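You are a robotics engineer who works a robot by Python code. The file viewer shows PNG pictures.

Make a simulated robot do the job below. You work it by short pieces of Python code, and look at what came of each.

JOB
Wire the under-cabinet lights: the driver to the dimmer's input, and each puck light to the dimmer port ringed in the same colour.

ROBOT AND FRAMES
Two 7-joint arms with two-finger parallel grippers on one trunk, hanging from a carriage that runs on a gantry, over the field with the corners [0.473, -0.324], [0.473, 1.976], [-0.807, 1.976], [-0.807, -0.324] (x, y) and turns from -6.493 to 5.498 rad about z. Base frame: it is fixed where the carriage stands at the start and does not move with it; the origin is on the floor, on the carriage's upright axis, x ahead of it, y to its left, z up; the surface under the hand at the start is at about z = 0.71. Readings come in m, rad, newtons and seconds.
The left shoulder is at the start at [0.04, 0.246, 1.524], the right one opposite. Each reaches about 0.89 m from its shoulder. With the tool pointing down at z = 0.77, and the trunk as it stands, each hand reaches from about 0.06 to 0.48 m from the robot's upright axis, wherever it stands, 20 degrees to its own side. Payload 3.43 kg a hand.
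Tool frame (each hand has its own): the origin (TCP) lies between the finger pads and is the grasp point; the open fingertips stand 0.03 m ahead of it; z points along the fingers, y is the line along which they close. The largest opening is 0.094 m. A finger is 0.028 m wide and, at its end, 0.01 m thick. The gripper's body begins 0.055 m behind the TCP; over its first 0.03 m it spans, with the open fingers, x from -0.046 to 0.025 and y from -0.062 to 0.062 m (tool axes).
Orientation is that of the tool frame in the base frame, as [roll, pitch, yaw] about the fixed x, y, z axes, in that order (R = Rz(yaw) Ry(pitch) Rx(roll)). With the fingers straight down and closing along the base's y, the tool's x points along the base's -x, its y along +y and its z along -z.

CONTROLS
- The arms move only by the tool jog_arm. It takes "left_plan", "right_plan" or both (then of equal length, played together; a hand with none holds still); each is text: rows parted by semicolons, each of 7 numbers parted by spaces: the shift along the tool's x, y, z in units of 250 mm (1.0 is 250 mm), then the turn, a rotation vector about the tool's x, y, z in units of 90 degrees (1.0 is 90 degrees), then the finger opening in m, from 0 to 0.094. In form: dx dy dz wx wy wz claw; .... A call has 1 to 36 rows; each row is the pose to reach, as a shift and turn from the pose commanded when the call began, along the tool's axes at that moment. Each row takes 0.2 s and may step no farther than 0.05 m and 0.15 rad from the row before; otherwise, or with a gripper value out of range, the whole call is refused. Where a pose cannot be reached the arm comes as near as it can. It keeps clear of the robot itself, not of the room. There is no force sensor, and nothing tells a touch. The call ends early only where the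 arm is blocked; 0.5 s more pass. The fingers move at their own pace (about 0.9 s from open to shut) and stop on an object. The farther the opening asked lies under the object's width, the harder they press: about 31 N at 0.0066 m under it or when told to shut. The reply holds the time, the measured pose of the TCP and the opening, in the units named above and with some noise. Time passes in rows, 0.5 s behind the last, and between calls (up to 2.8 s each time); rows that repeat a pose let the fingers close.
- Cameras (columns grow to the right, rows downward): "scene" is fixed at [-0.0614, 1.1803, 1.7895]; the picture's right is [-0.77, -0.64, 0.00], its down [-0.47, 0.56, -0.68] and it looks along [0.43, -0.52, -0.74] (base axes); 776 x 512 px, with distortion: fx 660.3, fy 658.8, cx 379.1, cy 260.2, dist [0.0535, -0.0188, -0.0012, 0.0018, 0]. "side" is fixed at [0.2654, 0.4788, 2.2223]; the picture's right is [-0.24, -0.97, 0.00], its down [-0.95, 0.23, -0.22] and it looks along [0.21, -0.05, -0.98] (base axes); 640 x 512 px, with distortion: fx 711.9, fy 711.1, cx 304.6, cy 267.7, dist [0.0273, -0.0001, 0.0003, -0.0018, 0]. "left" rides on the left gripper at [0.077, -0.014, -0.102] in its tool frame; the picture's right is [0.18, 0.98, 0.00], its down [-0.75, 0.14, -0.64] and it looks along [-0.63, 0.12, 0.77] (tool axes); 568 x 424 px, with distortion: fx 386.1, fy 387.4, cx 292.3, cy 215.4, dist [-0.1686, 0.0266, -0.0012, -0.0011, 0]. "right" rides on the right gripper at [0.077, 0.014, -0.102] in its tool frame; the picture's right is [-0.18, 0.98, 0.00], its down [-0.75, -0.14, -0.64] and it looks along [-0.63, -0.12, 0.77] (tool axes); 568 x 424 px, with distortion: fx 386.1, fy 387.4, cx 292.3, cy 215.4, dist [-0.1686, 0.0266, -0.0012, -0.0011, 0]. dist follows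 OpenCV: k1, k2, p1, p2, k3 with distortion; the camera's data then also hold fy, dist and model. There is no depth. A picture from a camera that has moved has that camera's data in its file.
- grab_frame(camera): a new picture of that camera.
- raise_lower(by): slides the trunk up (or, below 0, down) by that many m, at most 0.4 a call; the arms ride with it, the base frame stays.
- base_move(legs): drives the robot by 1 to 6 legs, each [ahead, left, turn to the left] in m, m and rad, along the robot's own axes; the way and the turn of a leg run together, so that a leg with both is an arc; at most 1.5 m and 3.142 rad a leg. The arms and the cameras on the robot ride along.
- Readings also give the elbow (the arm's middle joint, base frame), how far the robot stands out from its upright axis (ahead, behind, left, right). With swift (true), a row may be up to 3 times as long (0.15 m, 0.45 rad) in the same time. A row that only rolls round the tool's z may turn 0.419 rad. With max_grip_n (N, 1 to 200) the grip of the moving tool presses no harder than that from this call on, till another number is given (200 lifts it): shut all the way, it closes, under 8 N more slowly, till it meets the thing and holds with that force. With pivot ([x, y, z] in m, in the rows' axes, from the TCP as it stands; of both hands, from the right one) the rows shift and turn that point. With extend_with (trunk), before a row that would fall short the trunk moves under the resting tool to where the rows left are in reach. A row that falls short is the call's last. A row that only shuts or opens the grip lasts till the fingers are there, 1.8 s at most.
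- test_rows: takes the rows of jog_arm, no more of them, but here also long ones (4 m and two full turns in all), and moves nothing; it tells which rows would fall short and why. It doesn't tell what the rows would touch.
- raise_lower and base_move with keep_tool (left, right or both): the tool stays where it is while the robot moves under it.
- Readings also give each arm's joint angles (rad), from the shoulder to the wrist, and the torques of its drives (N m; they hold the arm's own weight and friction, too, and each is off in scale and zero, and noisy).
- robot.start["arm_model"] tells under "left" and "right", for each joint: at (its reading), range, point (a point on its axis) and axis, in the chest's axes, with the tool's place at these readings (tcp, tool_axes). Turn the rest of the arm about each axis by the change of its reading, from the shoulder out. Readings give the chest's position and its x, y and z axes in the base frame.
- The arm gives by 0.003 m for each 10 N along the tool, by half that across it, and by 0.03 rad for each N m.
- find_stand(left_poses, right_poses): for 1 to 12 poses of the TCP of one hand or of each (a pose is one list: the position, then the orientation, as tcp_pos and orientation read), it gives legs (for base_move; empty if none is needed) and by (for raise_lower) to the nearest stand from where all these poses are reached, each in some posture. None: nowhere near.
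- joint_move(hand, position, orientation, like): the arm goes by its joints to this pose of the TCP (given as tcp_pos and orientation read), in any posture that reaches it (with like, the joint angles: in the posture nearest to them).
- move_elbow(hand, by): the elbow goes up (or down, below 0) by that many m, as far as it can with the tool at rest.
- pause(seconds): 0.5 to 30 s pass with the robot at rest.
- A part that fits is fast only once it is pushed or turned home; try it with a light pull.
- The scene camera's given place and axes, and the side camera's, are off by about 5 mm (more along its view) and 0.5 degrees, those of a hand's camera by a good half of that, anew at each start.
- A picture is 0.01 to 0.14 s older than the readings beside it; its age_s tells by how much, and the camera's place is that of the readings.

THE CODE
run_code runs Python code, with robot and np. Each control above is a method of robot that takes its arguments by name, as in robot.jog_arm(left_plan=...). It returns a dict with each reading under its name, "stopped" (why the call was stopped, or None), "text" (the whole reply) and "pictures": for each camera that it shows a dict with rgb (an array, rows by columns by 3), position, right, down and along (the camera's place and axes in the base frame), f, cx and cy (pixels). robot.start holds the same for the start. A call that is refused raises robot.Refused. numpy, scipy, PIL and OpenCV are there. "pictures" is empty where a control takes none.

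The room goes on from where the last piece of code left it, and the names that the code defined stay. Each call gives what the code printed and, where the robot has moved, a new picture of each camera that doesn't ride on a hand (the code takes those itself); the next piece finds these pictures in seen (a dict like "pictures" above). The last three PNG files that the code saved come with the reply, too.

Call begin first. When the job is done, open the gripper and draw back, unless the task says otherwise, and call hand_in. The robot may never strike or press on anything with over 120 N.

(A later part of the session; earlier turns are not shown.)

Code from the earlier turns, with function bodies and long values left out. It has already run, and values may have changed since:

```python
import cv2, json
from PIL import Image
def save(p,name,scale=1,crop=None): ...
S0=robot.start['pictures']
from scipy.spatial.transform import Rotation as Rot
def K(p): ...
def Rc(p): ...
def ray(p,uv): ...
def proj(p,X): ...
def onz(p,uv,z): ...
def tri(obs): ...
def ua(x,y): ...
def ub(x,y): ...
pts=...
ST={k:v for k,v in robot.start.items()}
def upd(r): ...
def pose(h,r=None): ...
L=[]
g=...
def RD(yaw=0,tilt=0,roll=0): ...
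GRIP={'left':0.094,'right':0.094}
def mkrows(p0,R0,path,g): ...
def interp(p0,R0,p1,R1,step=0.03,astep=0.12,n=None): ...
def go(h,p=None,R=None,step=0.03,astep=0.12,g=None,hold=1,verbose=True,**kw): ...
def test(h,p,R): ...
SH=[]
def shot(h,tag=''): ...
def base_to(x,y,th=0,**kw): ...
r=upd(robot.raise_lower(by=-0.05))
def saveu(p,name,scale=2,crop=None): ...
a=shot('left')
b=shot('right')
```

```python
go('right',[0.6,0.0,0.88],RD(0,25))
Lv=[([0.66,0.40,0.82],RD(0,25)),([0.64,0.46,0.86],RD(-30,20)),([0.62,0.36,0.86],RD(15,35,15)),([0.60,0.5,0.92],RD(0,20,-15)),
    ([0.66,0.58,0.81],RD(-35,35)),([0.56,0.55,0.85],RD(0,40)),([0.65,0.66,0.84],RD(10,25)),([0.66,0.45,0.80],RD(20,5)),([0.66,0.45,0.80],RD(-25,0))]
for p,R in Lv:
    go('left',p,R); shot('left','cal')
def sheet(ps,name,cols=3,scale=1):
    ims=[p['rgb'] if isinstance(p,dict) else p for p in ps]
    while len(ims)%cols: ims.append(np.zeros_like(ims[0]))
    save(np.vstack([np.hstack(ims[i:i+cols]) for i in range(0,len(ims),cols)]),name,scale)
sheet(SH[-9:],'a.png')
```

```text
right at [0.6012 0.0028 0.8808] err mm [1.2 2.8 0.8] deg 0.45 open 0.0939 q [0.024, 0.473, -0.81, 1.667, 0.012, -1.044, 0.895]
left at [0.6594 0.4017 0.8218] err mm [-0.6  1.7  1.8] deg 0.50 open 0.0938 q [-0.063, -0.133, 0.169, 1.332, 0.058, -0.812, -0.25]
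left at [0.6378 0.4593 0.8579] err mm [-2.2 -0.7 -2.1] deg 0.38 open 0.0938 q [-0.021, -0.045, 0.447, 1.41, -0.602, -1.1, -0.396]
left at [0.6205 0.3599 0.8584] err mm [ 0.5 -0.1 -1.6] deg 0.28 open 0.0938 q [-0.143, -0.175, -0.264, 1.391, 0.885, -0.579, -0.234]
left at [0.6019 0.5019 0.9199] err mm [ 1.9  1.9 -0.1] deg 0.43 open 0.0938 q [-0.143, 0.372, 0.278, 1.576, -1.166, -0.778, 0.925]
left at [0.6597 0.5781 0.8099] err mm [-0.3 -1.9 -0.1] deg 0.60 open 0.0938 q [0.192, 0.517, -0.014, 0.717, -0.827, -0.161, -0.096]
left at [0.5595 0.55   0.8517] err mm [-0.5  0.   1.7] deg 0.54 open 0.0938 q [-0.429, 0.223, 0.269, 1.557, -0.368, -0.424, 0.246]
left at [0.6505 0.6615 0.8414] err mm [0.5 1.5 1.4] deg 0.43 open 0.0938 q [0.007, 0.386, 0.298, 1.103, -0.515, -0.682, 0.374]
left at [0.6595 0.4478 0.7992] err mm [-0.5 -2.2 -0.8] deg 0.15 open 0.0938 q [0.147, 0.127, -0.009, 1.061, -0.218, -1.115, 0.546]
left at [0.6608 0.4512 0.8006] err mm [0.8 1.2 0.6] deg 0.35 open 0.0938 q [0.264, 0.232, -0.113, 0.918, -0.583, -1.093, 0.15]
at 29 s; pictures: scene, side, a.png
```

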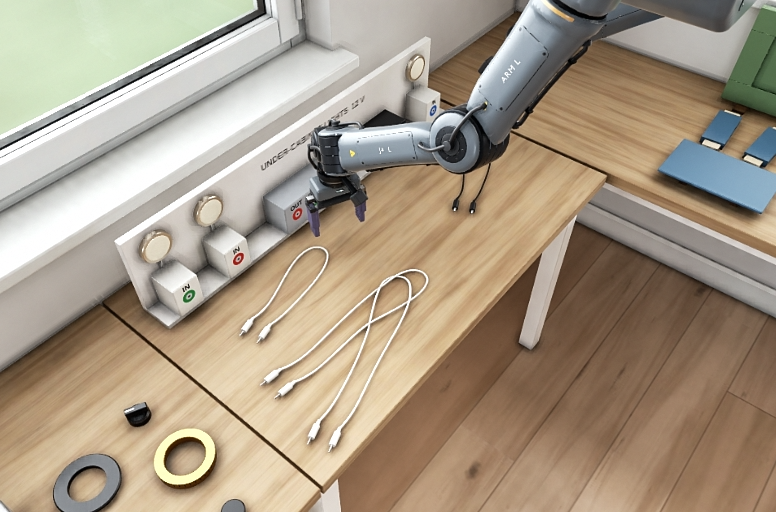

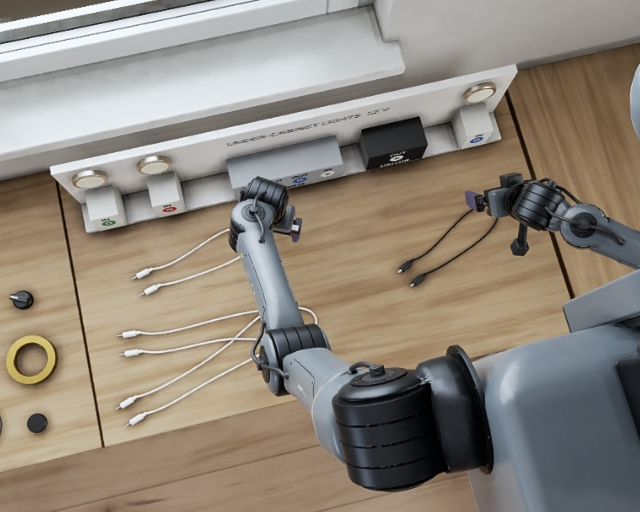

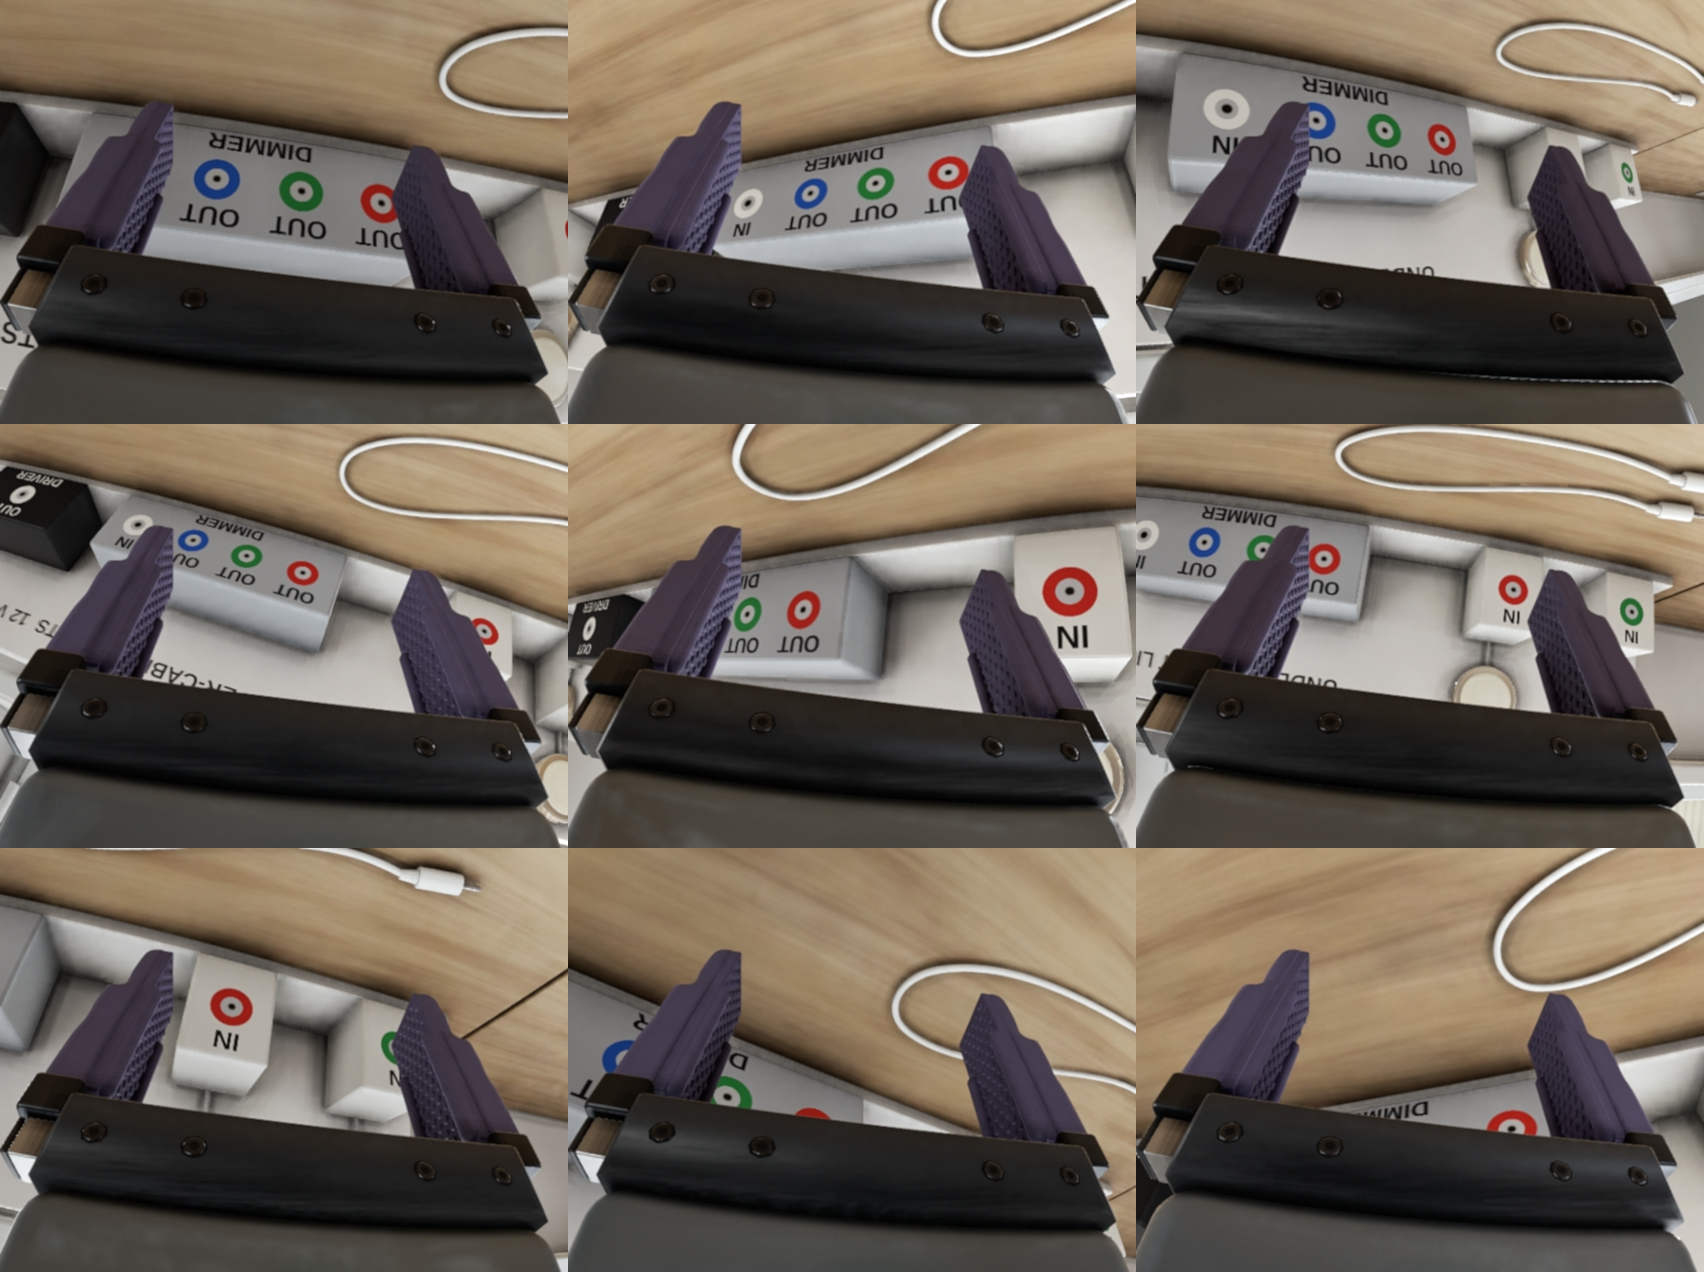

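```python
n0=len(SH)
for p,R in [([0.66,0.43,0.85],RD(0,48)),([0.64,0.42,0.85],RD(10,35,-30)),([0.66,0.72,0.83],RD(5,38))]:
    go('left',p,R); shot('left','cal')
go('left',[0.55,0.62,0.9],RD(0,20))
Rv=[([0.66,0.0,0.82],RD(0,28)),([0.66,0.10,0.84],RD(-25,30)),([0.65,0.14,0.84],RD(25,35,-15)),([0.56,0.15,0.9],RD(5,30,20)),
    ([0.66,0.25,0.81],RD(40,35)),([0.66,0.33,0.82],RD(20,25)),([0.66,0.3,0.85],RD(15,48)),([0.62,0.22,0.85],RD(10,30,35)),([0.67,0.16,0.80],RD(0,15))]
for p,R in Rv:
    go('right',p,R); shot('right','cal')
sheet(SH[n0:],'a.png')
```

```text
left at [0.6617 0.4294 0.8484] err mm [ 1.7 -0.6 -1.6] deg 0.44 open 0.0938 q [-0.211, 0.202, -0.136, 1.415, 0.019, -0.361, 0.236]
left at [0.638  0.419  0.8511] err mm [-2.  -1.   1.1] deg 0.25 open 0.0938 q [-0.154, 0.316, 0.03, 1.339, -0.668, -0.298, 0.649]
left at [0.6597 0.7224 0.8306] err mm [-0.3  2.4  0.6] deg 0.33 open 0.0938 q [0.08, 0.581, 0.07, 0.799, -0.476, -0.164, 0.431]
left at [0.5499 0.6165 0.8997] err mm [-0.1 -3.5 -0.3] deg 0.47 open 0.0938 q [-0.374, 0.593, 0.227, 1.614, -0.805, -0.703, 0.827]
right at [ 0.6605 -0.0021  0.8208] err mm [ 0.5 -2.1  0.8] deg 0.28 open 0.0939 q [0.173, 0.349, -0.843, 1.286, 0.017, -0.824, 0.88]
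right at [0.6591 0.1003 0.8389] err mm [-0.9  0.3 -1.1] deg 0.28 open 0.0939 q [0.279, 0.042, -1.059, 1.07, 0.548, -1.058, 0.991]
right at [0.6502 0.1395 0.8386] err mm [ 0.2 -0.5 -1.4] deg 0.60 open 0.0939 q [0.384, 0.169, -1.382, 1.148, 0.391, -0.899, 0.705]
right at [0.5598 0.1498 0.9002] err mm [-0.2 -0.2  0.2] deg 0.27 open 0.0939 q [0.077, 0.41, -1.002, 1.682, -0.08, -0.78, 1.011]
right at [0.6582 0.2478 0.8099] err mm [-1.8 -2.2 -0.1] deg 0.31 open 0.0939 q [0.456, -0.04, -1.241, 0.789, -0.086, -0.456, 0.674]
right at [0.6595 0.2803 0.8135] err mm [ -0.5 -49.7  -6.5] deg 13.63 open 0.0939 q [0.469, -0.195, -1.192, 0.63, -0.04, -0.546, 0.724]
right at [0.661  0.3016 0.8505] err mm [1.  1.6 0.5] deg 0.27 open 0.0939 q [0.555, -0.225, -1.758, 0.663, 0.328, -0.709, 1.319]
right at [0.6207 0.2196 0.8509] err mm [ 0.7 -0.4  0.9] deg 0.44 open 0.0939 q [0.604, 0.271, -1.56, 1.155, -0.169, -0.187, 1.522]
right at [0.6704 0.158  0.7998] err mm [ 0.4 -2.  -0.2] deg 0.29 open 0.0939 q [0.658, -0.056, -1.381, 0.653, -0.513, -0.712, 1.717]
at 52 s; pictures: scene, side, a.png
```

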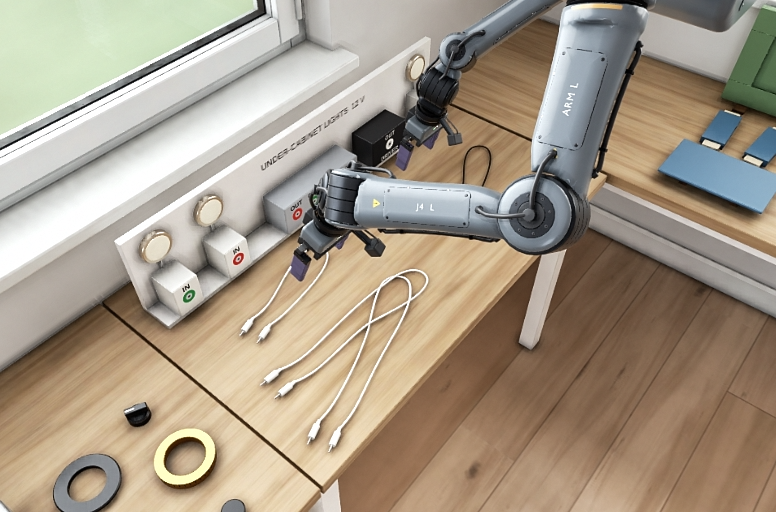

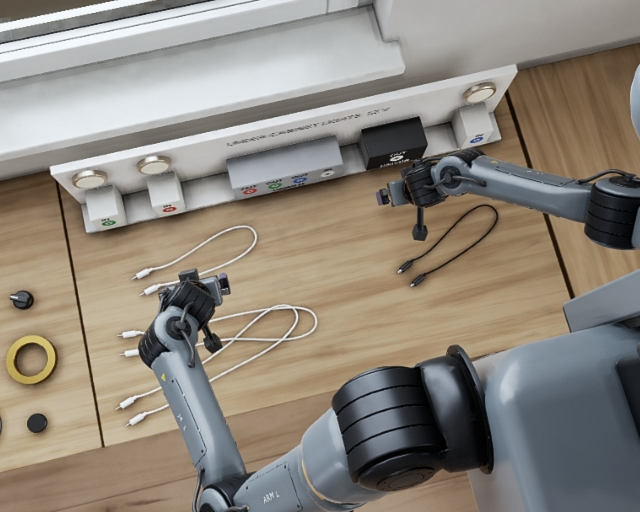

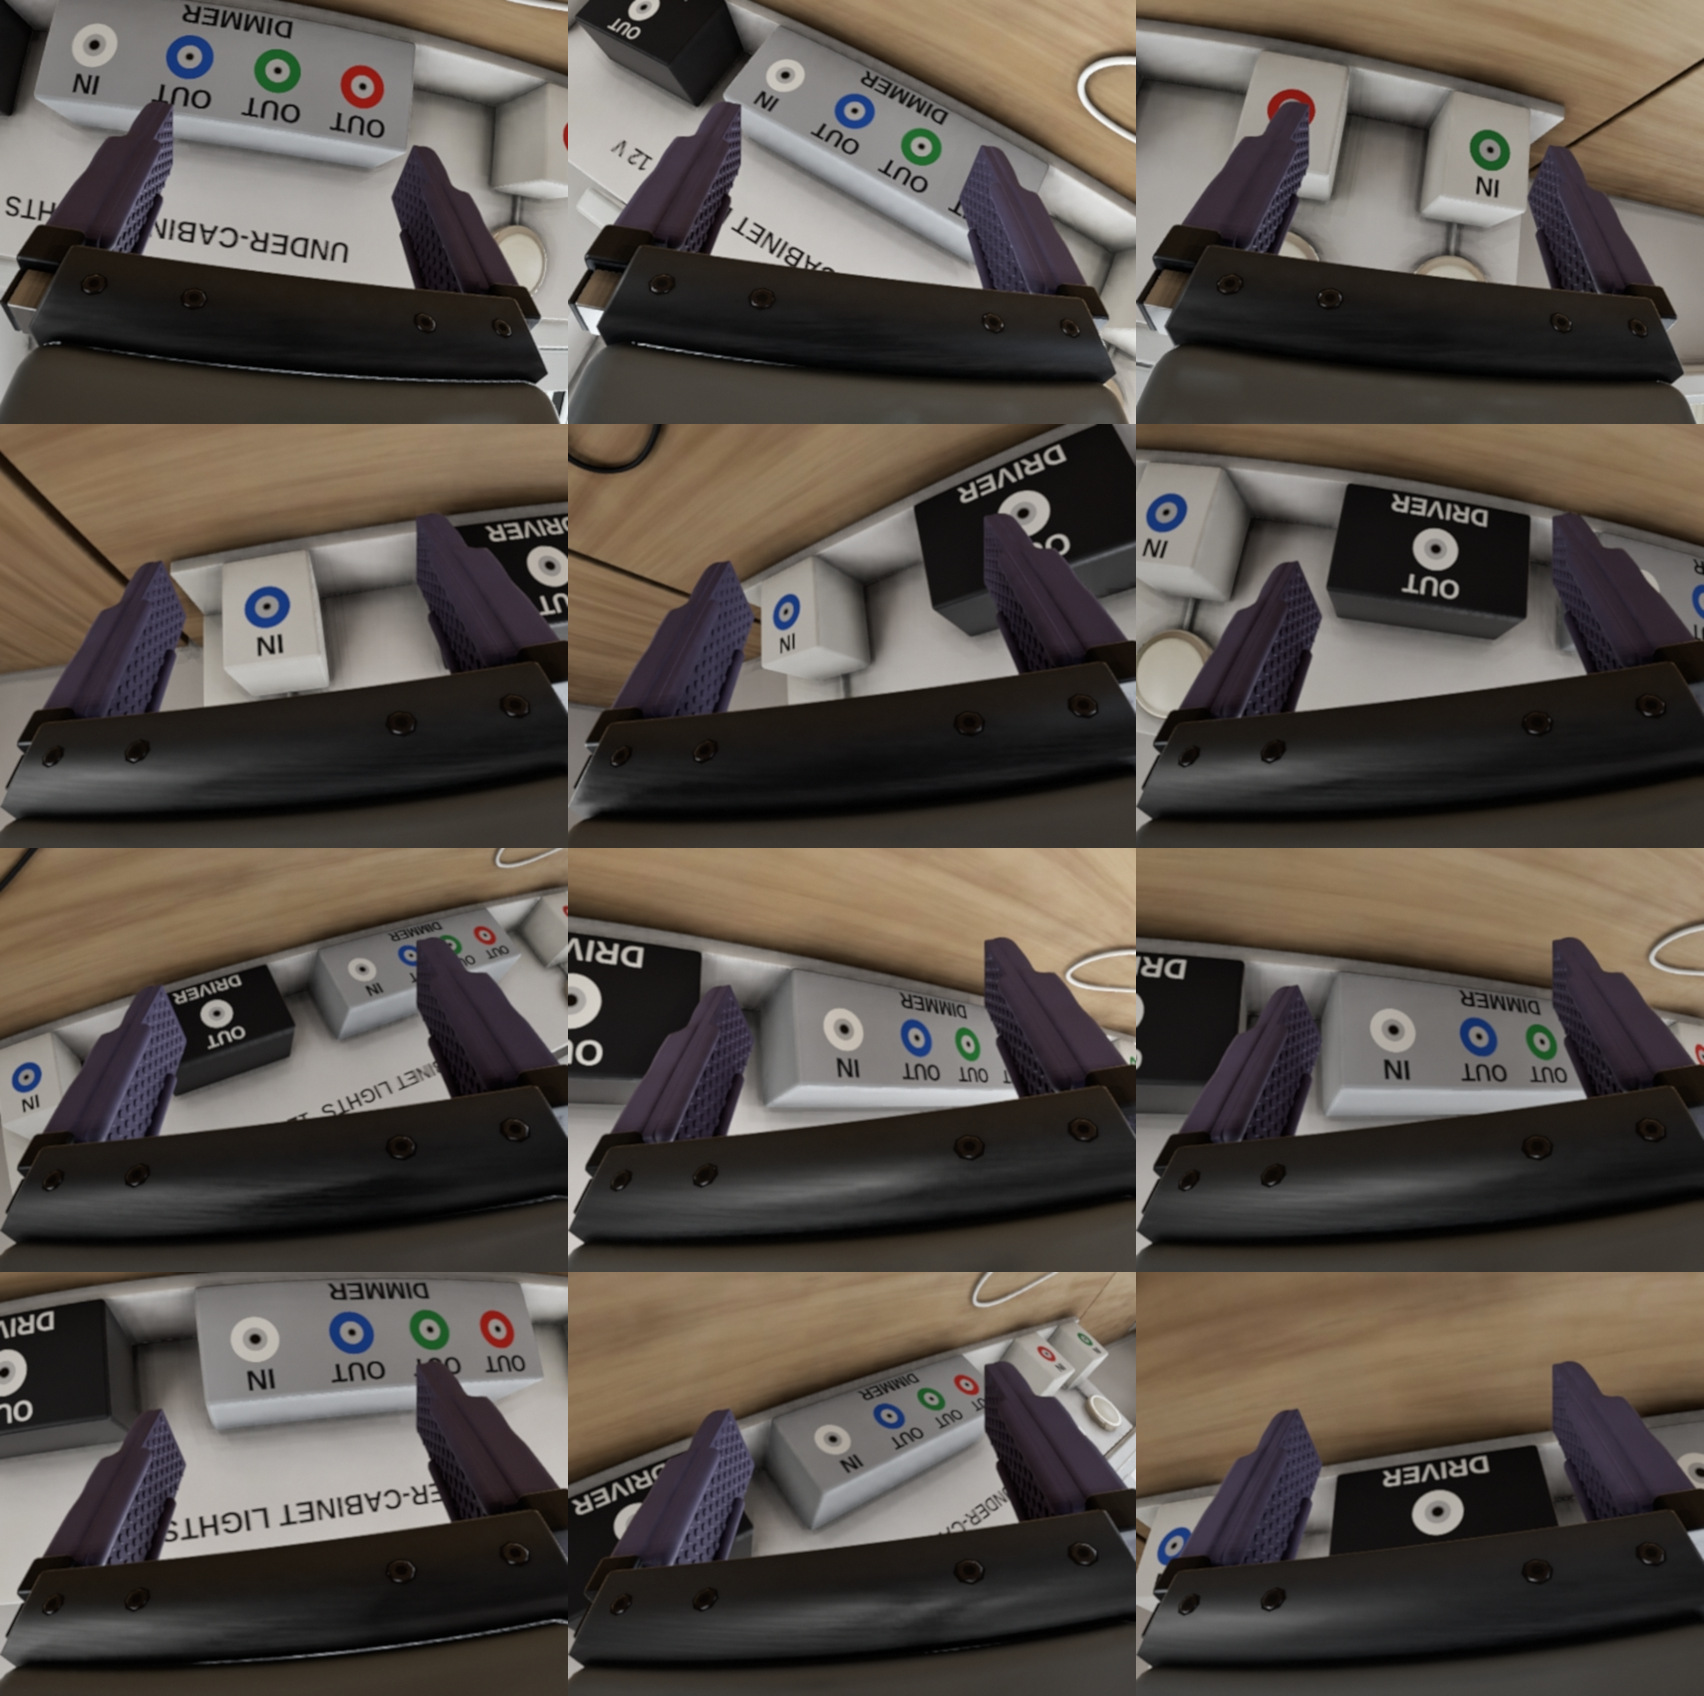

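```python
from scipy.optimize import least_squares
import scipy.ndimage as ndi
def gray(p): return cv2.cvtColor(p['rgb'],cv2.COLOR_RGB2GRAY).astype(np.float32)
def dots(p):
    g=gray(p); out=[]
    gs=cv2.GaussianBlur(g,(0,0),1.0)
    mn=(gs==ndi.minimum_filter(gs,7))
    ys,xs=np.nonzero(mn); an=np.linspace(0,2*np.pi,16,endpoint=False)
    for x,y in zip(xs,ys):
        if x<9 or y<9 or x>g.shape[1]-10 or y>g.shape[0]-10: continue
        best=0
        for r in(3,4,5,6.5,8):
            v=ndi.map_coordinates(g,[y+r*np.sin(an),x+r*np.cos(an)],order=1)
            if v.min()-gs[y,x]>best: best=v.min()-gs[y,x];rb=r;vb=v.min()
        if best>30:
            c=np.array([x,y],float)
            for it in range(3):
                yy,xx=np.mgrid[y-9:y+10,x-9:x+10]
                m=np.hypot(xx-c[0],yy-c[1])<=rb+.3
                w=np.clip(gs[y,x]+0.8*best-g[y-9:y+10,x-9:x+10],0,None)*m
                c=np.array([(w*xx).sum(),(w*yy).sum()])/w.sum()
            out.append([c[0],c[1],best,rb])
    return np.array(out).reshape(-1,4)
names=['pg','pr','dr','dg','db','di','drv','pb']
X0={k:tri([(S0['scene'],ua(*pts[k][0])),(S0['side'],ub(*pts[k][1]))])[0] for k in names}
# first guess from hand views
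print(tri([(SH[0],(293.5,130.5)),(SH[4],(305.5,139))]), tri([(SH[0],(293.5,130.5)),(SH[6],(235.5,185))]))
print(tri([(SH[1],(349.5,118)),(SH[15],(455,89))]),tri([(SH[1],(349.5,118)),(SH[18],(8,152))]))
for s in SH: s['dots']=dots(s)
print([len(s['dots']) for s in SH])
```

```text
(array([0.7631, 0.4765, 0.7597]), array([0.0004, 0.0004])) (array([0.7613, 0.4764, 0.76  ]), array([0.0002, 0.0002]))
(array([0.782 , 0.1522, 0.7438]), array([0.0002, 0.0002])) (array([0.7568, 0.1506, 0.7585]), array([0.0009, 0.0009]))
[7, 7, 4, 4, 7, 9, 4, 6, 2, 1, 1, 11, 9, 3, 5, 7, 6, 7, 5, 5, 12, 9, 5]
at 52 s; pictures: none, as the robot has not moved
```

```python
X={k:np.array([0.761,X0[k][1]-0.001-(0.005 if k in('drv','pb') else 0),0.760]) for k in names}
CAL={'left':np.zeros(6),'right':np.zeros(6)}
def cor(p,cal=None):
    c=(cal or CAL)[p['hand']]; R=Rc(p); q=dict(p)
    q['position']=np.array(p['position'])+R@c[:3]; R2=R@Rot.from_rotvec(c[3:]).as_matrix()
    q['right'],q['down'],q['along']=R2.T; return q
def match(shots,thr):
    obs=[]
    for s in shots:
        if not len(s['dots']): continue
        q=cor(s)
        for k in names:
            Xc=(X[k]-q['position'])@Rc(q)
            if Xc[2]<0.05 or np.hypot(*Xc[:2])/Xc[2]>1.1: continue
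            uv=proj(q,X[k])[0]; d=np.linalg.norm(s['dots'][:,:2]-uv,axis=1); i=d.argmin()
            if d[i]<thr: obs.append((s['id'],k,s['dots'][i,:2]))
    return obs
def BA(obs):
    def unpack(v): return {'left':v[:6],'right':v[6:12]},{k:v[12+3*i:15+3*i] for i,k in enumerate(names)}
    def f(v):
        cal,XX=unpack(v); cs={i:cor(SH[i],cal) for i in set(o[0] for o in obs)}
        r=[proj(cs[i],XX[k])[0]-uv for i,k,uv in obs]
        pr=np.r_[v[:3]/0.004,v[3:6]/0.008,v[6:9]/0.004,v[9:12]/0.008]*0.3
        return np.r_[np.ravel(r),pr]
    v0=np.r_[CAL['left'],CAL['right'],np.ravel([X[k] for k in names])]
    s=least_squares(f,v0,loss='soft_l1',f_scale=0.7,x_scale=0.001)
    cal,XX=unpack(s.x); CAL.update(cal); X.update(XX)
    return s.fun[:-12].reshape(-1,2),s
for thr in(14,6,3):
    obs=match(SH,thr); res,s=BA(obs); print(len(obs),np.sqrt((res**2).mean()))
print(CAL)
for k in names: print(k,X[k],sum(o[1]==k for o in obs))
for i in sorted(set(o[0] for o in obs)): print(i,SH[i]['hand'],[(o[1],np.round(r,1).tolist()) for o,r in zip(obs,res) if o[0]==i])
print(np.sqrt(np.diag(np.linalg.inv(s.jac.T@s.jac)))*0.3*1e3)
```

```text
68 0.8909376061768534
70 0.9084411788528612
70 0.908441170818566
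{'left': array([ 0.0009,  0.0009, -0.007 , -0.0055,  0.0029,  0.0015]), 'right': array([ 0.0005,  0.0038,  0.0025, -0.0008,  0.0025,  0.0059])}
pg [0.7568 0.7808 0.7647] 2
pr [0.7577 0.6532 0.7636] 5
dr [0.7598 0.4774 0.7625] 11
dg [0.76   0.422  0.7625] 14
db [0.7597 0.3666 0.7625] 13
di [0.76   0.3053 0.7624] 11
drv [0.7604 0.1516 0.7623] 8
pb [ 0.7595 -0.0292  0.7616] 6
0 left [('pr', [-0.5, 1.7]), ('dr', [-1.0, 1.4]), ('dg', [-0.8, 1.4]), ('db', [-0.8, 1.1]), ('di', [-0.4, 0.9])]
1 right [('drv', [1.5, 1.5]), ('pb', [1.6, 1.0])]
2 left [('dr', [-1.1, 1.2]), ('dg', [-0.6, 1.3]), ('db', [-0.2, 1.3])]
3 left [('dr', [1.3, 0.7]), ('dg', [1.5, 0.7]), ('db', [1.3, 0.5]), ('di', [1.4, 0.5])]
4 left [('dr', [0.4, -0.4]), ('dg', [0.4, -0.4]), ('db', [0.5, -0.5]), ('di', [0.5, -0.5])]
5 left [('pr', [-0.5, -0.5]), ('dr', [-0.8, 0.1]), ('dg', [-0.7, 0.1]), ('db', [-0.9, -0.0]), ('di', [-0.7, 0.1]), ('drv', [0.2, 0.4])]
6 left [('pr', [-0.4, 0.1]), ('dr', [-0.6, -0.1]), ('dg', [-0.6, 0.0]), ('drv', [-0.2, 0.2])]
7 left [('pg', [-0.2, 0.5]), ('pr', [1.8, 0.2]), ('dr', [1.5, -0.3]), ('dg', [1.5, -0.4]), ('db', [1.0, -0.5])]
8 left [('pr', [2.1, -0.6])]
9 left [('dg', [2.8, -0.5])]
10 left [('dr', [1.8, -1.6])]
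11 left [('dr', [-0.7, -0.7]), ('dg', [-0.6, -0.8]), ('db', [-0.6, -1.1]), ('di', [-0.5, -1.3])]
12 left [('dg', [0.4, -0.1]), ('db', [0.3, -0.5]), ('di', [0.4, -0.6])]
13 left [('pg', [0.1, -0.3])]
14 right [('drv', [-0.3, 0.2]), ('pb', [-0.3, 0.2])]
15 right [('drv', [-1.5, -1.5]), ('pb', [-0.7, -1.2])]
16 right [('drv', [-0.3, 1.1]), ('pb', [0.6, 1.4])]
17 right [('db', [-0.9, -0.9]), ('di', [-1.0, -0.6]), ('drv', [0.1, -0.3]), ('pb', [-0.9, -0.3])]
18 right [('dg', [0.0, -0.3]), ('db', [0.3, -0.1]), ('di', [0.0, 0.1])]
19 right [('dg', [-1.2, 0.9]), ('db', [-0.9, 1.4]), ('di', [-0.9, 1.9])]
20 right [('dr', [0.6, -1.5]), ('dg', [0.9, -1.3]), ('db', [1.4, -1.1]), ('di', [1.6, -0.7])]
21 right [('dr', [-0.1, 0.4]), ('dg', [0.1, 0.6]), ('db', [0.6, 0.7]), ('di', [0.7, 1.1])]
22 right [('drv', [0.0, -1.3]), ('pb', [-0.3, -0.6])]
[0.5116 0.4321 0.3951 1.0101 1.3243 0.7603 0.4749 0.5559 0.3355 1.4918 1.3414 0.8611 1.5729 0.7691 0.679  0.527  0.3226 0.3992 0.2821 0.3164 0.3273 0.2519
 0.2972 0.3029 0.2983 0.3085 0.2982 0.3069 0.3121 0.3029 0.3761 0.2805 0.3766 0.5753 0.3598 0.3719]
at 52 s; pictures: none, as the robot has not moved
```

```python
go('right',[0.58,0.0,0.92],RD(0,15))
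base_to(0.22,0.42)
go('left',[0.60,0.72,0.82],RD(90,-15)); a=shot('left','s')
go('left',[0.47,0.78,0.82],RD(90,-15)); b=shot('left','l')
go('left',[0.50,0.56,0.80],RD(90,-15)); c=shot('left','x')
save(a,'a.png',2);save(b,'b.png',2);save(c,'c.png',2)
```

```text
right at [0.5786 0.0036 0.9189] err mm [-1.4  3.6 -1.1] deg 0.30 open 0.0939 q [0.525, 0.639, -1.218, 1.74, -0.951, -0.995, 2.126]
base [0.2191, 0.4219, 0.001] [0.5678 0.8931 0.8995] [0.5993 0.2793 0.9184]
left at [0.6008 0.7183 0.8196] err mm [ 0.8 -1.7 -0.4] deg 0.22 open 0.0938 q [0.031, -0.051, 0.504, 1.251, -0.728, -1.319, 1.77]
left at [0.4686 0.78   0.8203] err mm [-1.4  0.   0.3] deg 0.29 open 0.0938 q [-0.155, -0.133, 0.852, 1.454, -1.065, -1.337, 1.737]
left at [0.4993 0.5626 0.7993] err mm [-0.7  2.6 -0.7] deg 0.14 open 0.0938 q [-0.321, -0.136, 0.07, 1.503, -0.41, -1.171, 1.836]
at 64 s; pictures: scene, side, a.png, b.png, c.png
```

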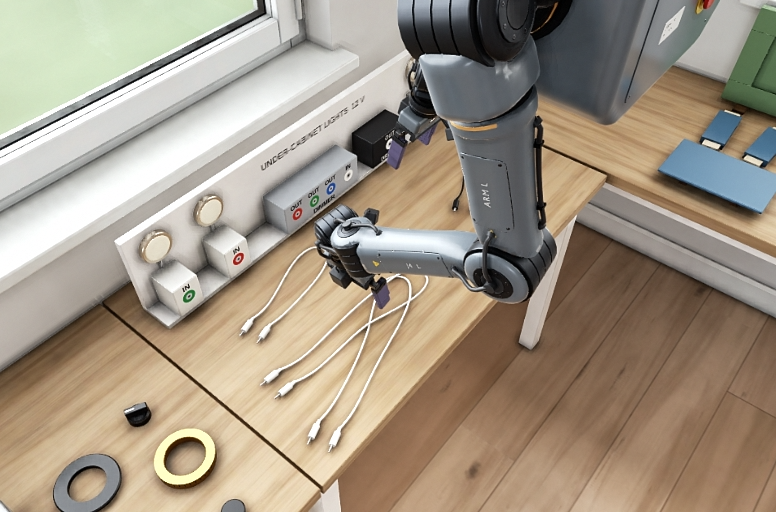

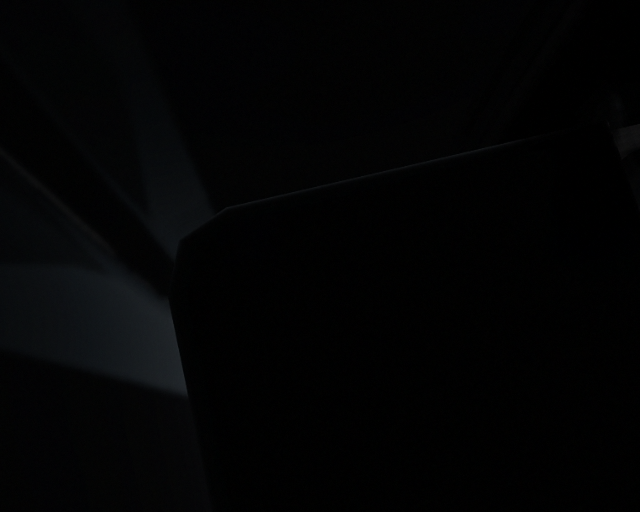

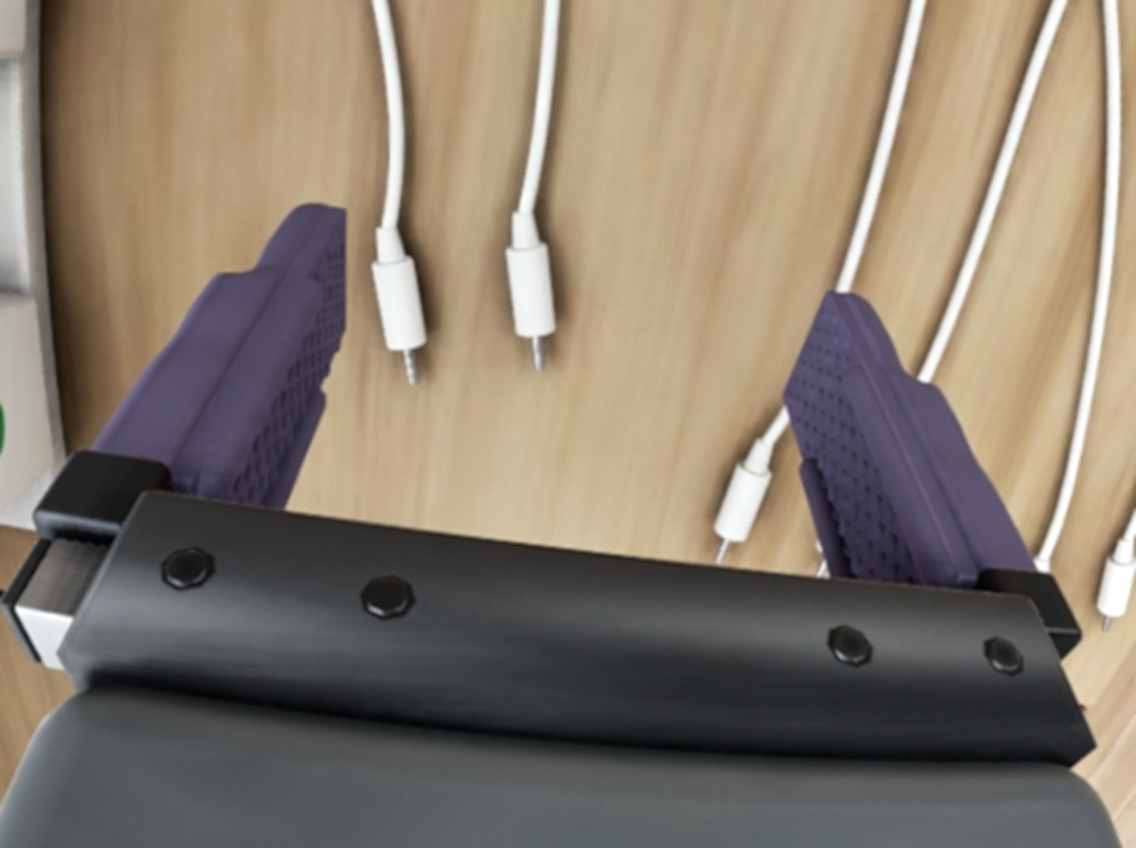

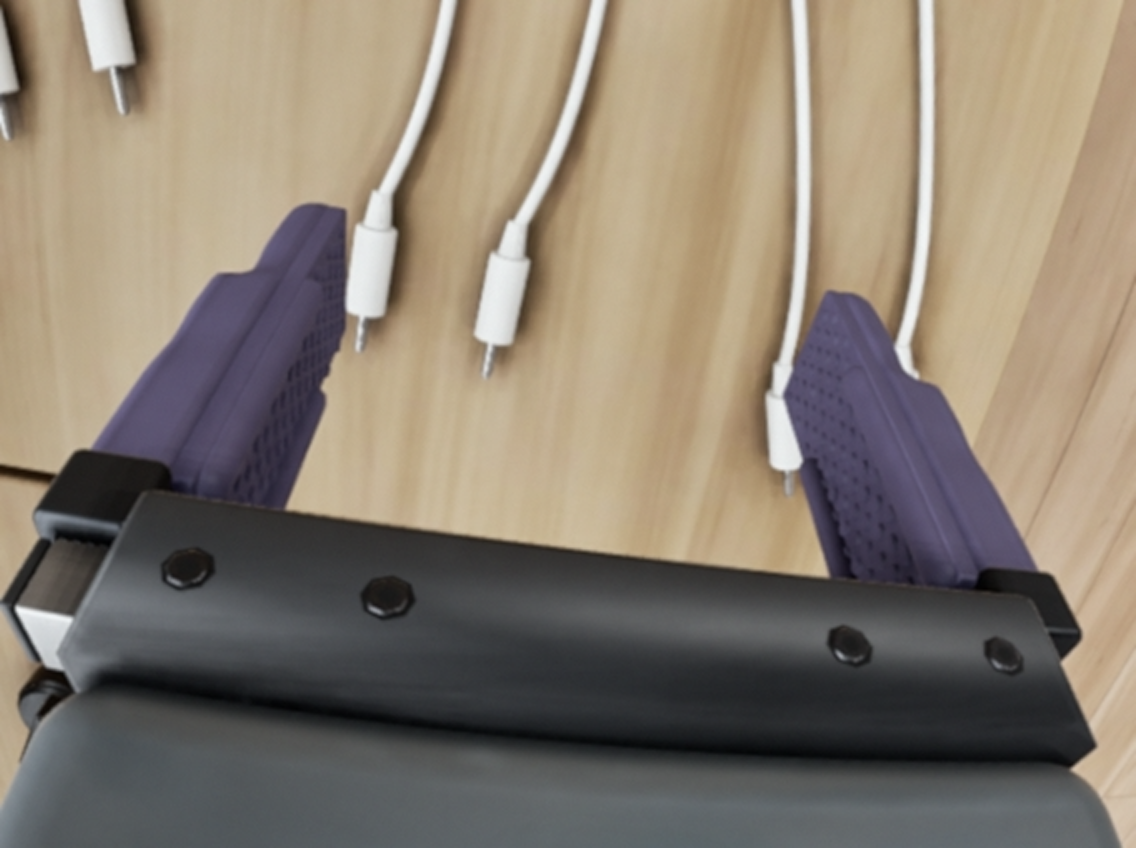

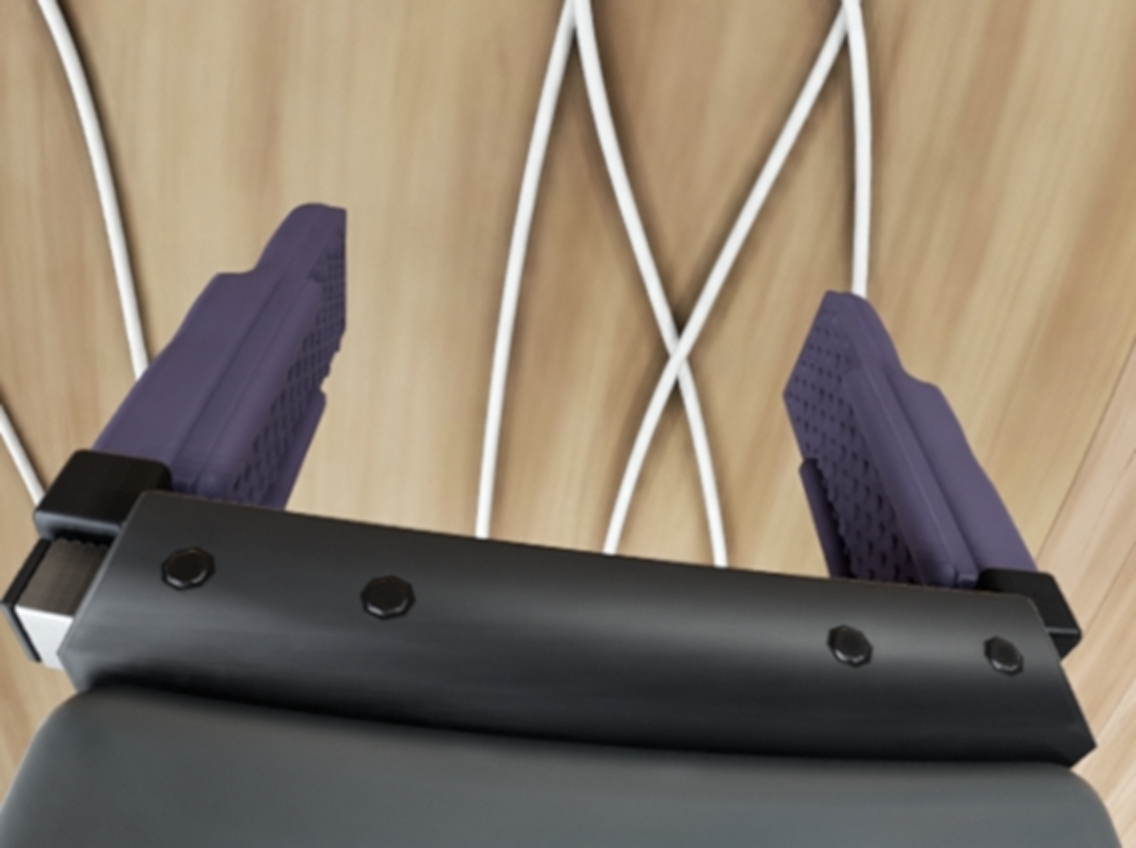

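```python
def h2(x,y): return ((x+.5)/2-.5,(y+.5)/2-.5)
A,B=cor(SH[-3]),cor(SH[-2])
print(tri([(A,h2(539,370)),(B,h2(124,113))]))
print(tri([(A,h2(414,384)),(B,h2(9,138))]))
print(tri([(A,h2(720,563)),(B,h2(359,350))]))
go('left',[0.50,0.50,0.775],RD(90,-10)); a=shot('left','x')
go('left',[0.47,0.53,0.775],RD(0,10)); b=shot('left','x')
go('left',[0.49,0.47,0.775],RD(20,10)); c=shot('left','x')
save(a,'a.png',2);save(b,'b.png',2);save(c,'c.png',2)
```

```text
(array([0.6021, 0.7545, 0.7192]), array([0.0003, 0.0003]))
(array([0.6399, 0.7648, 0.7201]), array([0.0003, 0.0003]))
(array([0.5273, 0.8162, 0.7205]), array([0.0003, 0.0003]))
left at [0.501  0.4999 0.775 ] err mm [ 1.  -0.1  0. ] deg 0.38 open 0.0938 q [-0.25, -0.061, -0.272, 1.361, -0.108, -1.091, 1.911]
left at [0.4705 0.5288 0.774 ] err mm [ 0.5 -1.2 -1. ] deg 0.35 open 0.0938 q [0.04, 0.45, -1.124, 1.471, -0.122, -1.007, 1.274]
left at [0.4893 0.4692 0.7744] err mm [-0.7 -0.8 -0.6] deg 0.30 open 0.0938 q [0.049, 0.244, -1.096, 1.332, 0.052, -1.117, 1.403]
at 70 s; pictures: scene, side, a.png, b.png, c.png
```

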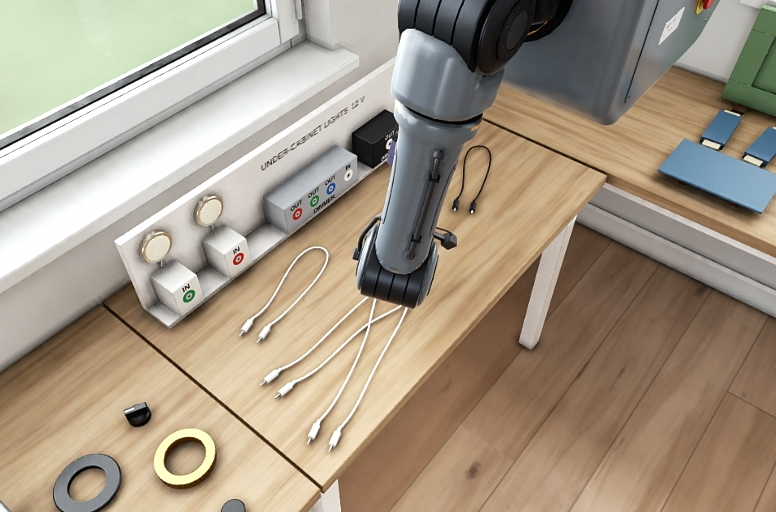

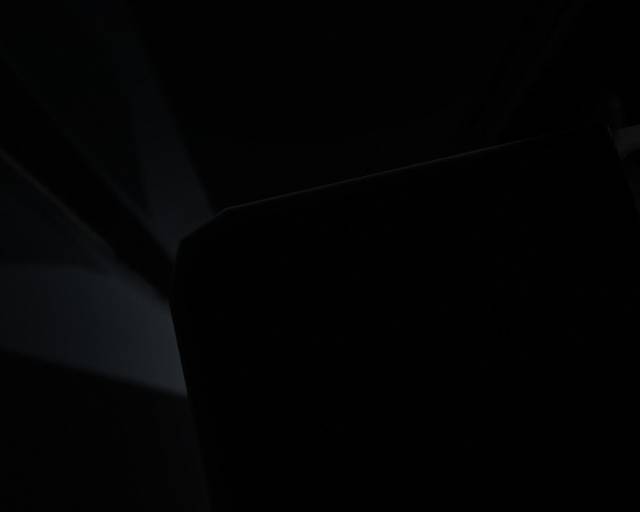

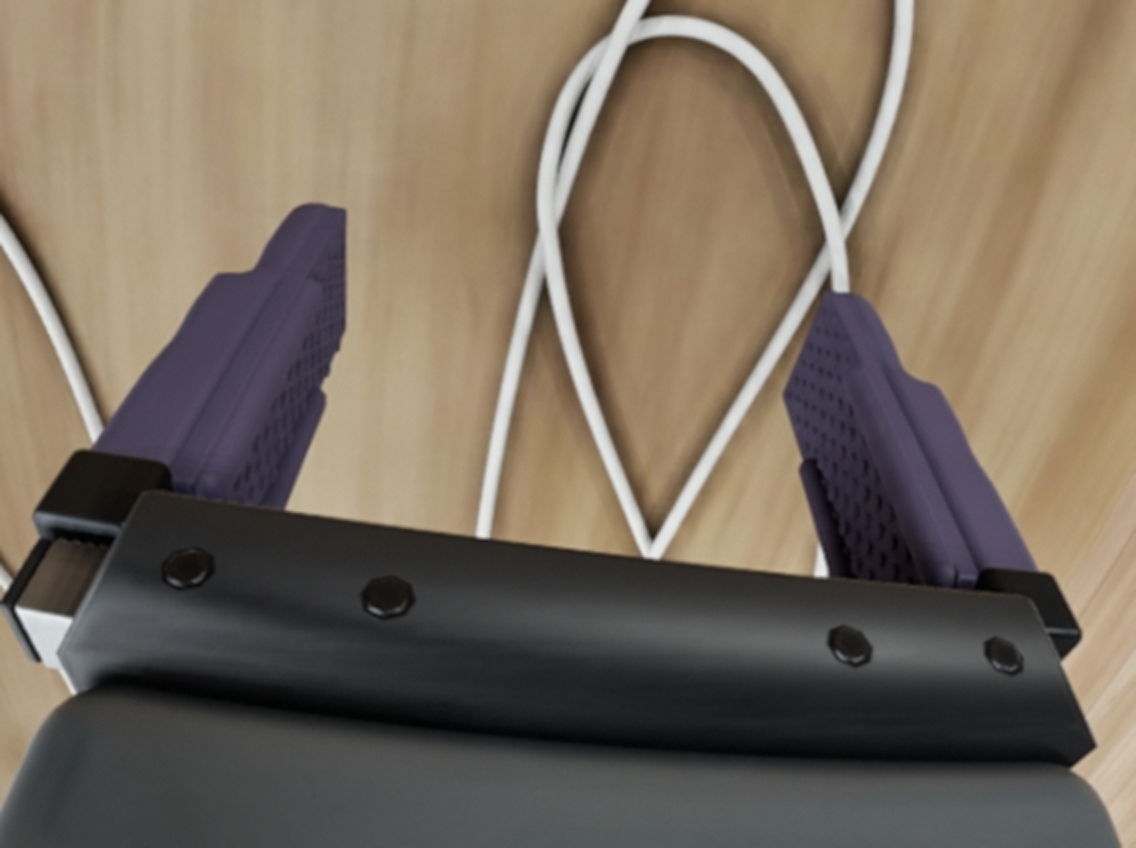

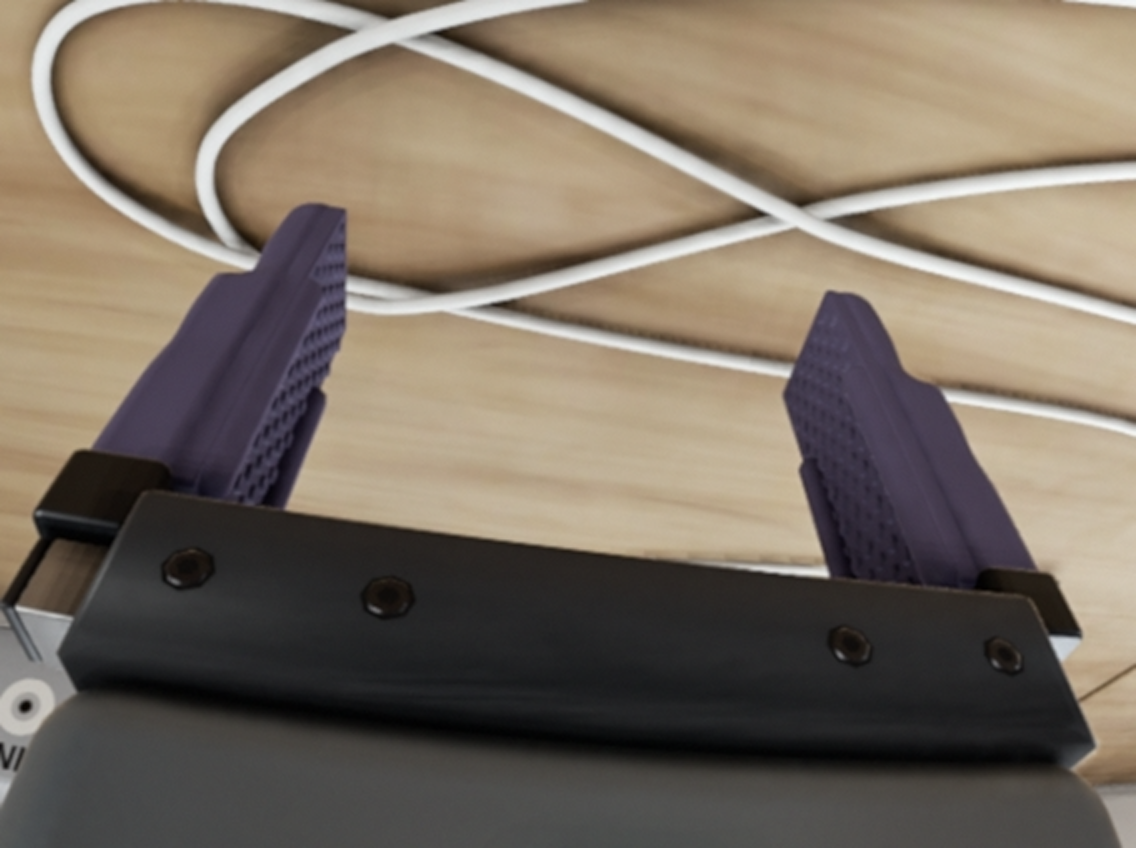

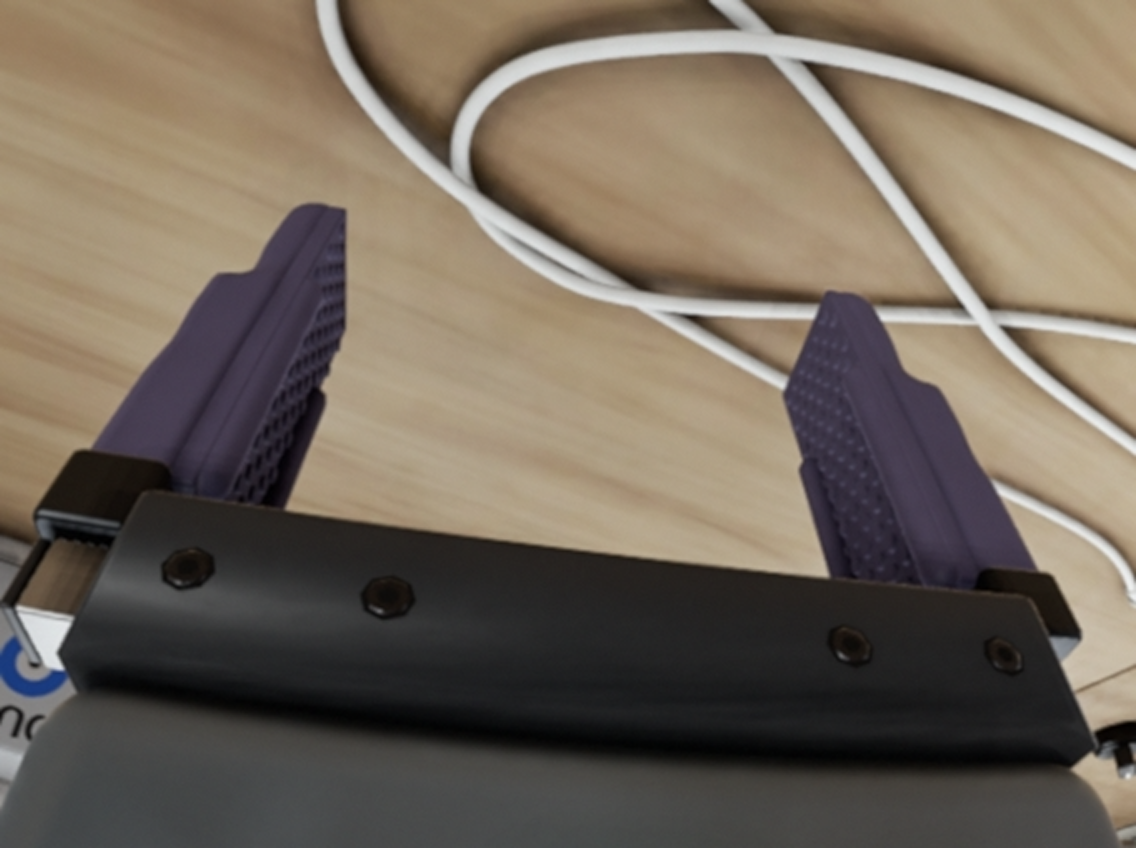

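```python
def ortho(p,cx,cy,half,z=0.7195,res=None,name=None,grid=0.01,N=900):
    hx,hy=(half,half) if np.isscalar(half) else half
    res=res or 2*max(hx,hy)/N
    xs=cx+hx-np.arange(int(2*hx/res))*res; ys=cy+hy-np.arange(int(2*hy/res))*res
    XX,YY=np.meshgrid(xs,ys,indexing='ij'); P=np.c_[XX.ravel(),YY.ravel(),np.full(XX.size,z)]
    Xc=(P-p['position'])@Rc(p); zz=np.maximum(Xc[:,2],1e-3); x=Xc[:,0]/zz;y=Xc[:,1]/zz;r2=x*x+y*y
    k1,k2,p1,p2,k3=p['dist']; d=1+k1*r2+k2*r2*r2
    u=p['f']*(x*d+2*p1*x*y+p2*(r2+2*x*x))+p['cx']; v=p['fy']*(y*d+p1*(r2+2*y*y)+2*p2*x*y)+p['cy']
    u[r2>1.6]=-9
    im=cv2.remap(p['rgb'],u.reshape(XX.shape).astype(np.float32),v.reshape(XX.shape).astype(np.float32),cv2.INTER_CUBIC)
    if grid:
        ov=im.copy()
        gx=np.arange(np.ceil((cx-hx)/grid),np.floor((cx+hx)/grid)+1)*grid; gy=np.arange(np.ceil((cy-hy)/grid),np.floor((cy+hy)/grid)+1)*grid
        for g in gx: r=int(round((cx+hx-g)/res)); cv2.line(ov,(0,r),(im.shape[1],r),(0,60,255),1)
        for g in gy: c=int(round((cy+hy-g)/res)); cv2.line(ov,(c,0),(c,im.shape[0]),(0,60,255),1)
        im=cv2.addWeighted(ov,0.35,im,0.65,0)
        for g in gx: r=int(round((cx+hx-g)/res)); cv2.putText(im,'%.0f'%(g*1e3),(2,r-2),0,0.45,(255,0,0),1,cv2.LINE_AA)
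        for g in gy: c=int(round((cy+hy-g)/res)); cv2.putText(im,'%.0f'%(g*1e3),(c+2,12),0,0.45,(255,0,0),1,cv2.LINE_AA)
    if name: save(im,name)
    return im
go('left',[0.55,0.62,0.82],RD(50,0))
go('left',[0.632,0.735,0.785],RD(105,0)); a=shot('left','s1')
ortho(cor(a),0.63,0.74,0.05,name='a.png'); save(a,'b.png',2)
ortho(A,0.63,0.74,0.05,name='c.png')
```

```text
left at [0.5501 0.6201 0.8207] err mm [0.1 0.1 0.7] deg 0.35 open 0.0938 q [-0.176, 0.145, -0.204, 1.504, -0.384, -1.286, 1.464]
left at [0.6312 0.7351 0.785 ] err mm [-0.8  0.1  0. ] deg 0.28 open 0.0938 q [0.066, 0.031, 0.154, 1.121, -0.059, -1.187, 1.731]
at 74 s; pictures: scene, side, a.png, b.png, c.png
```

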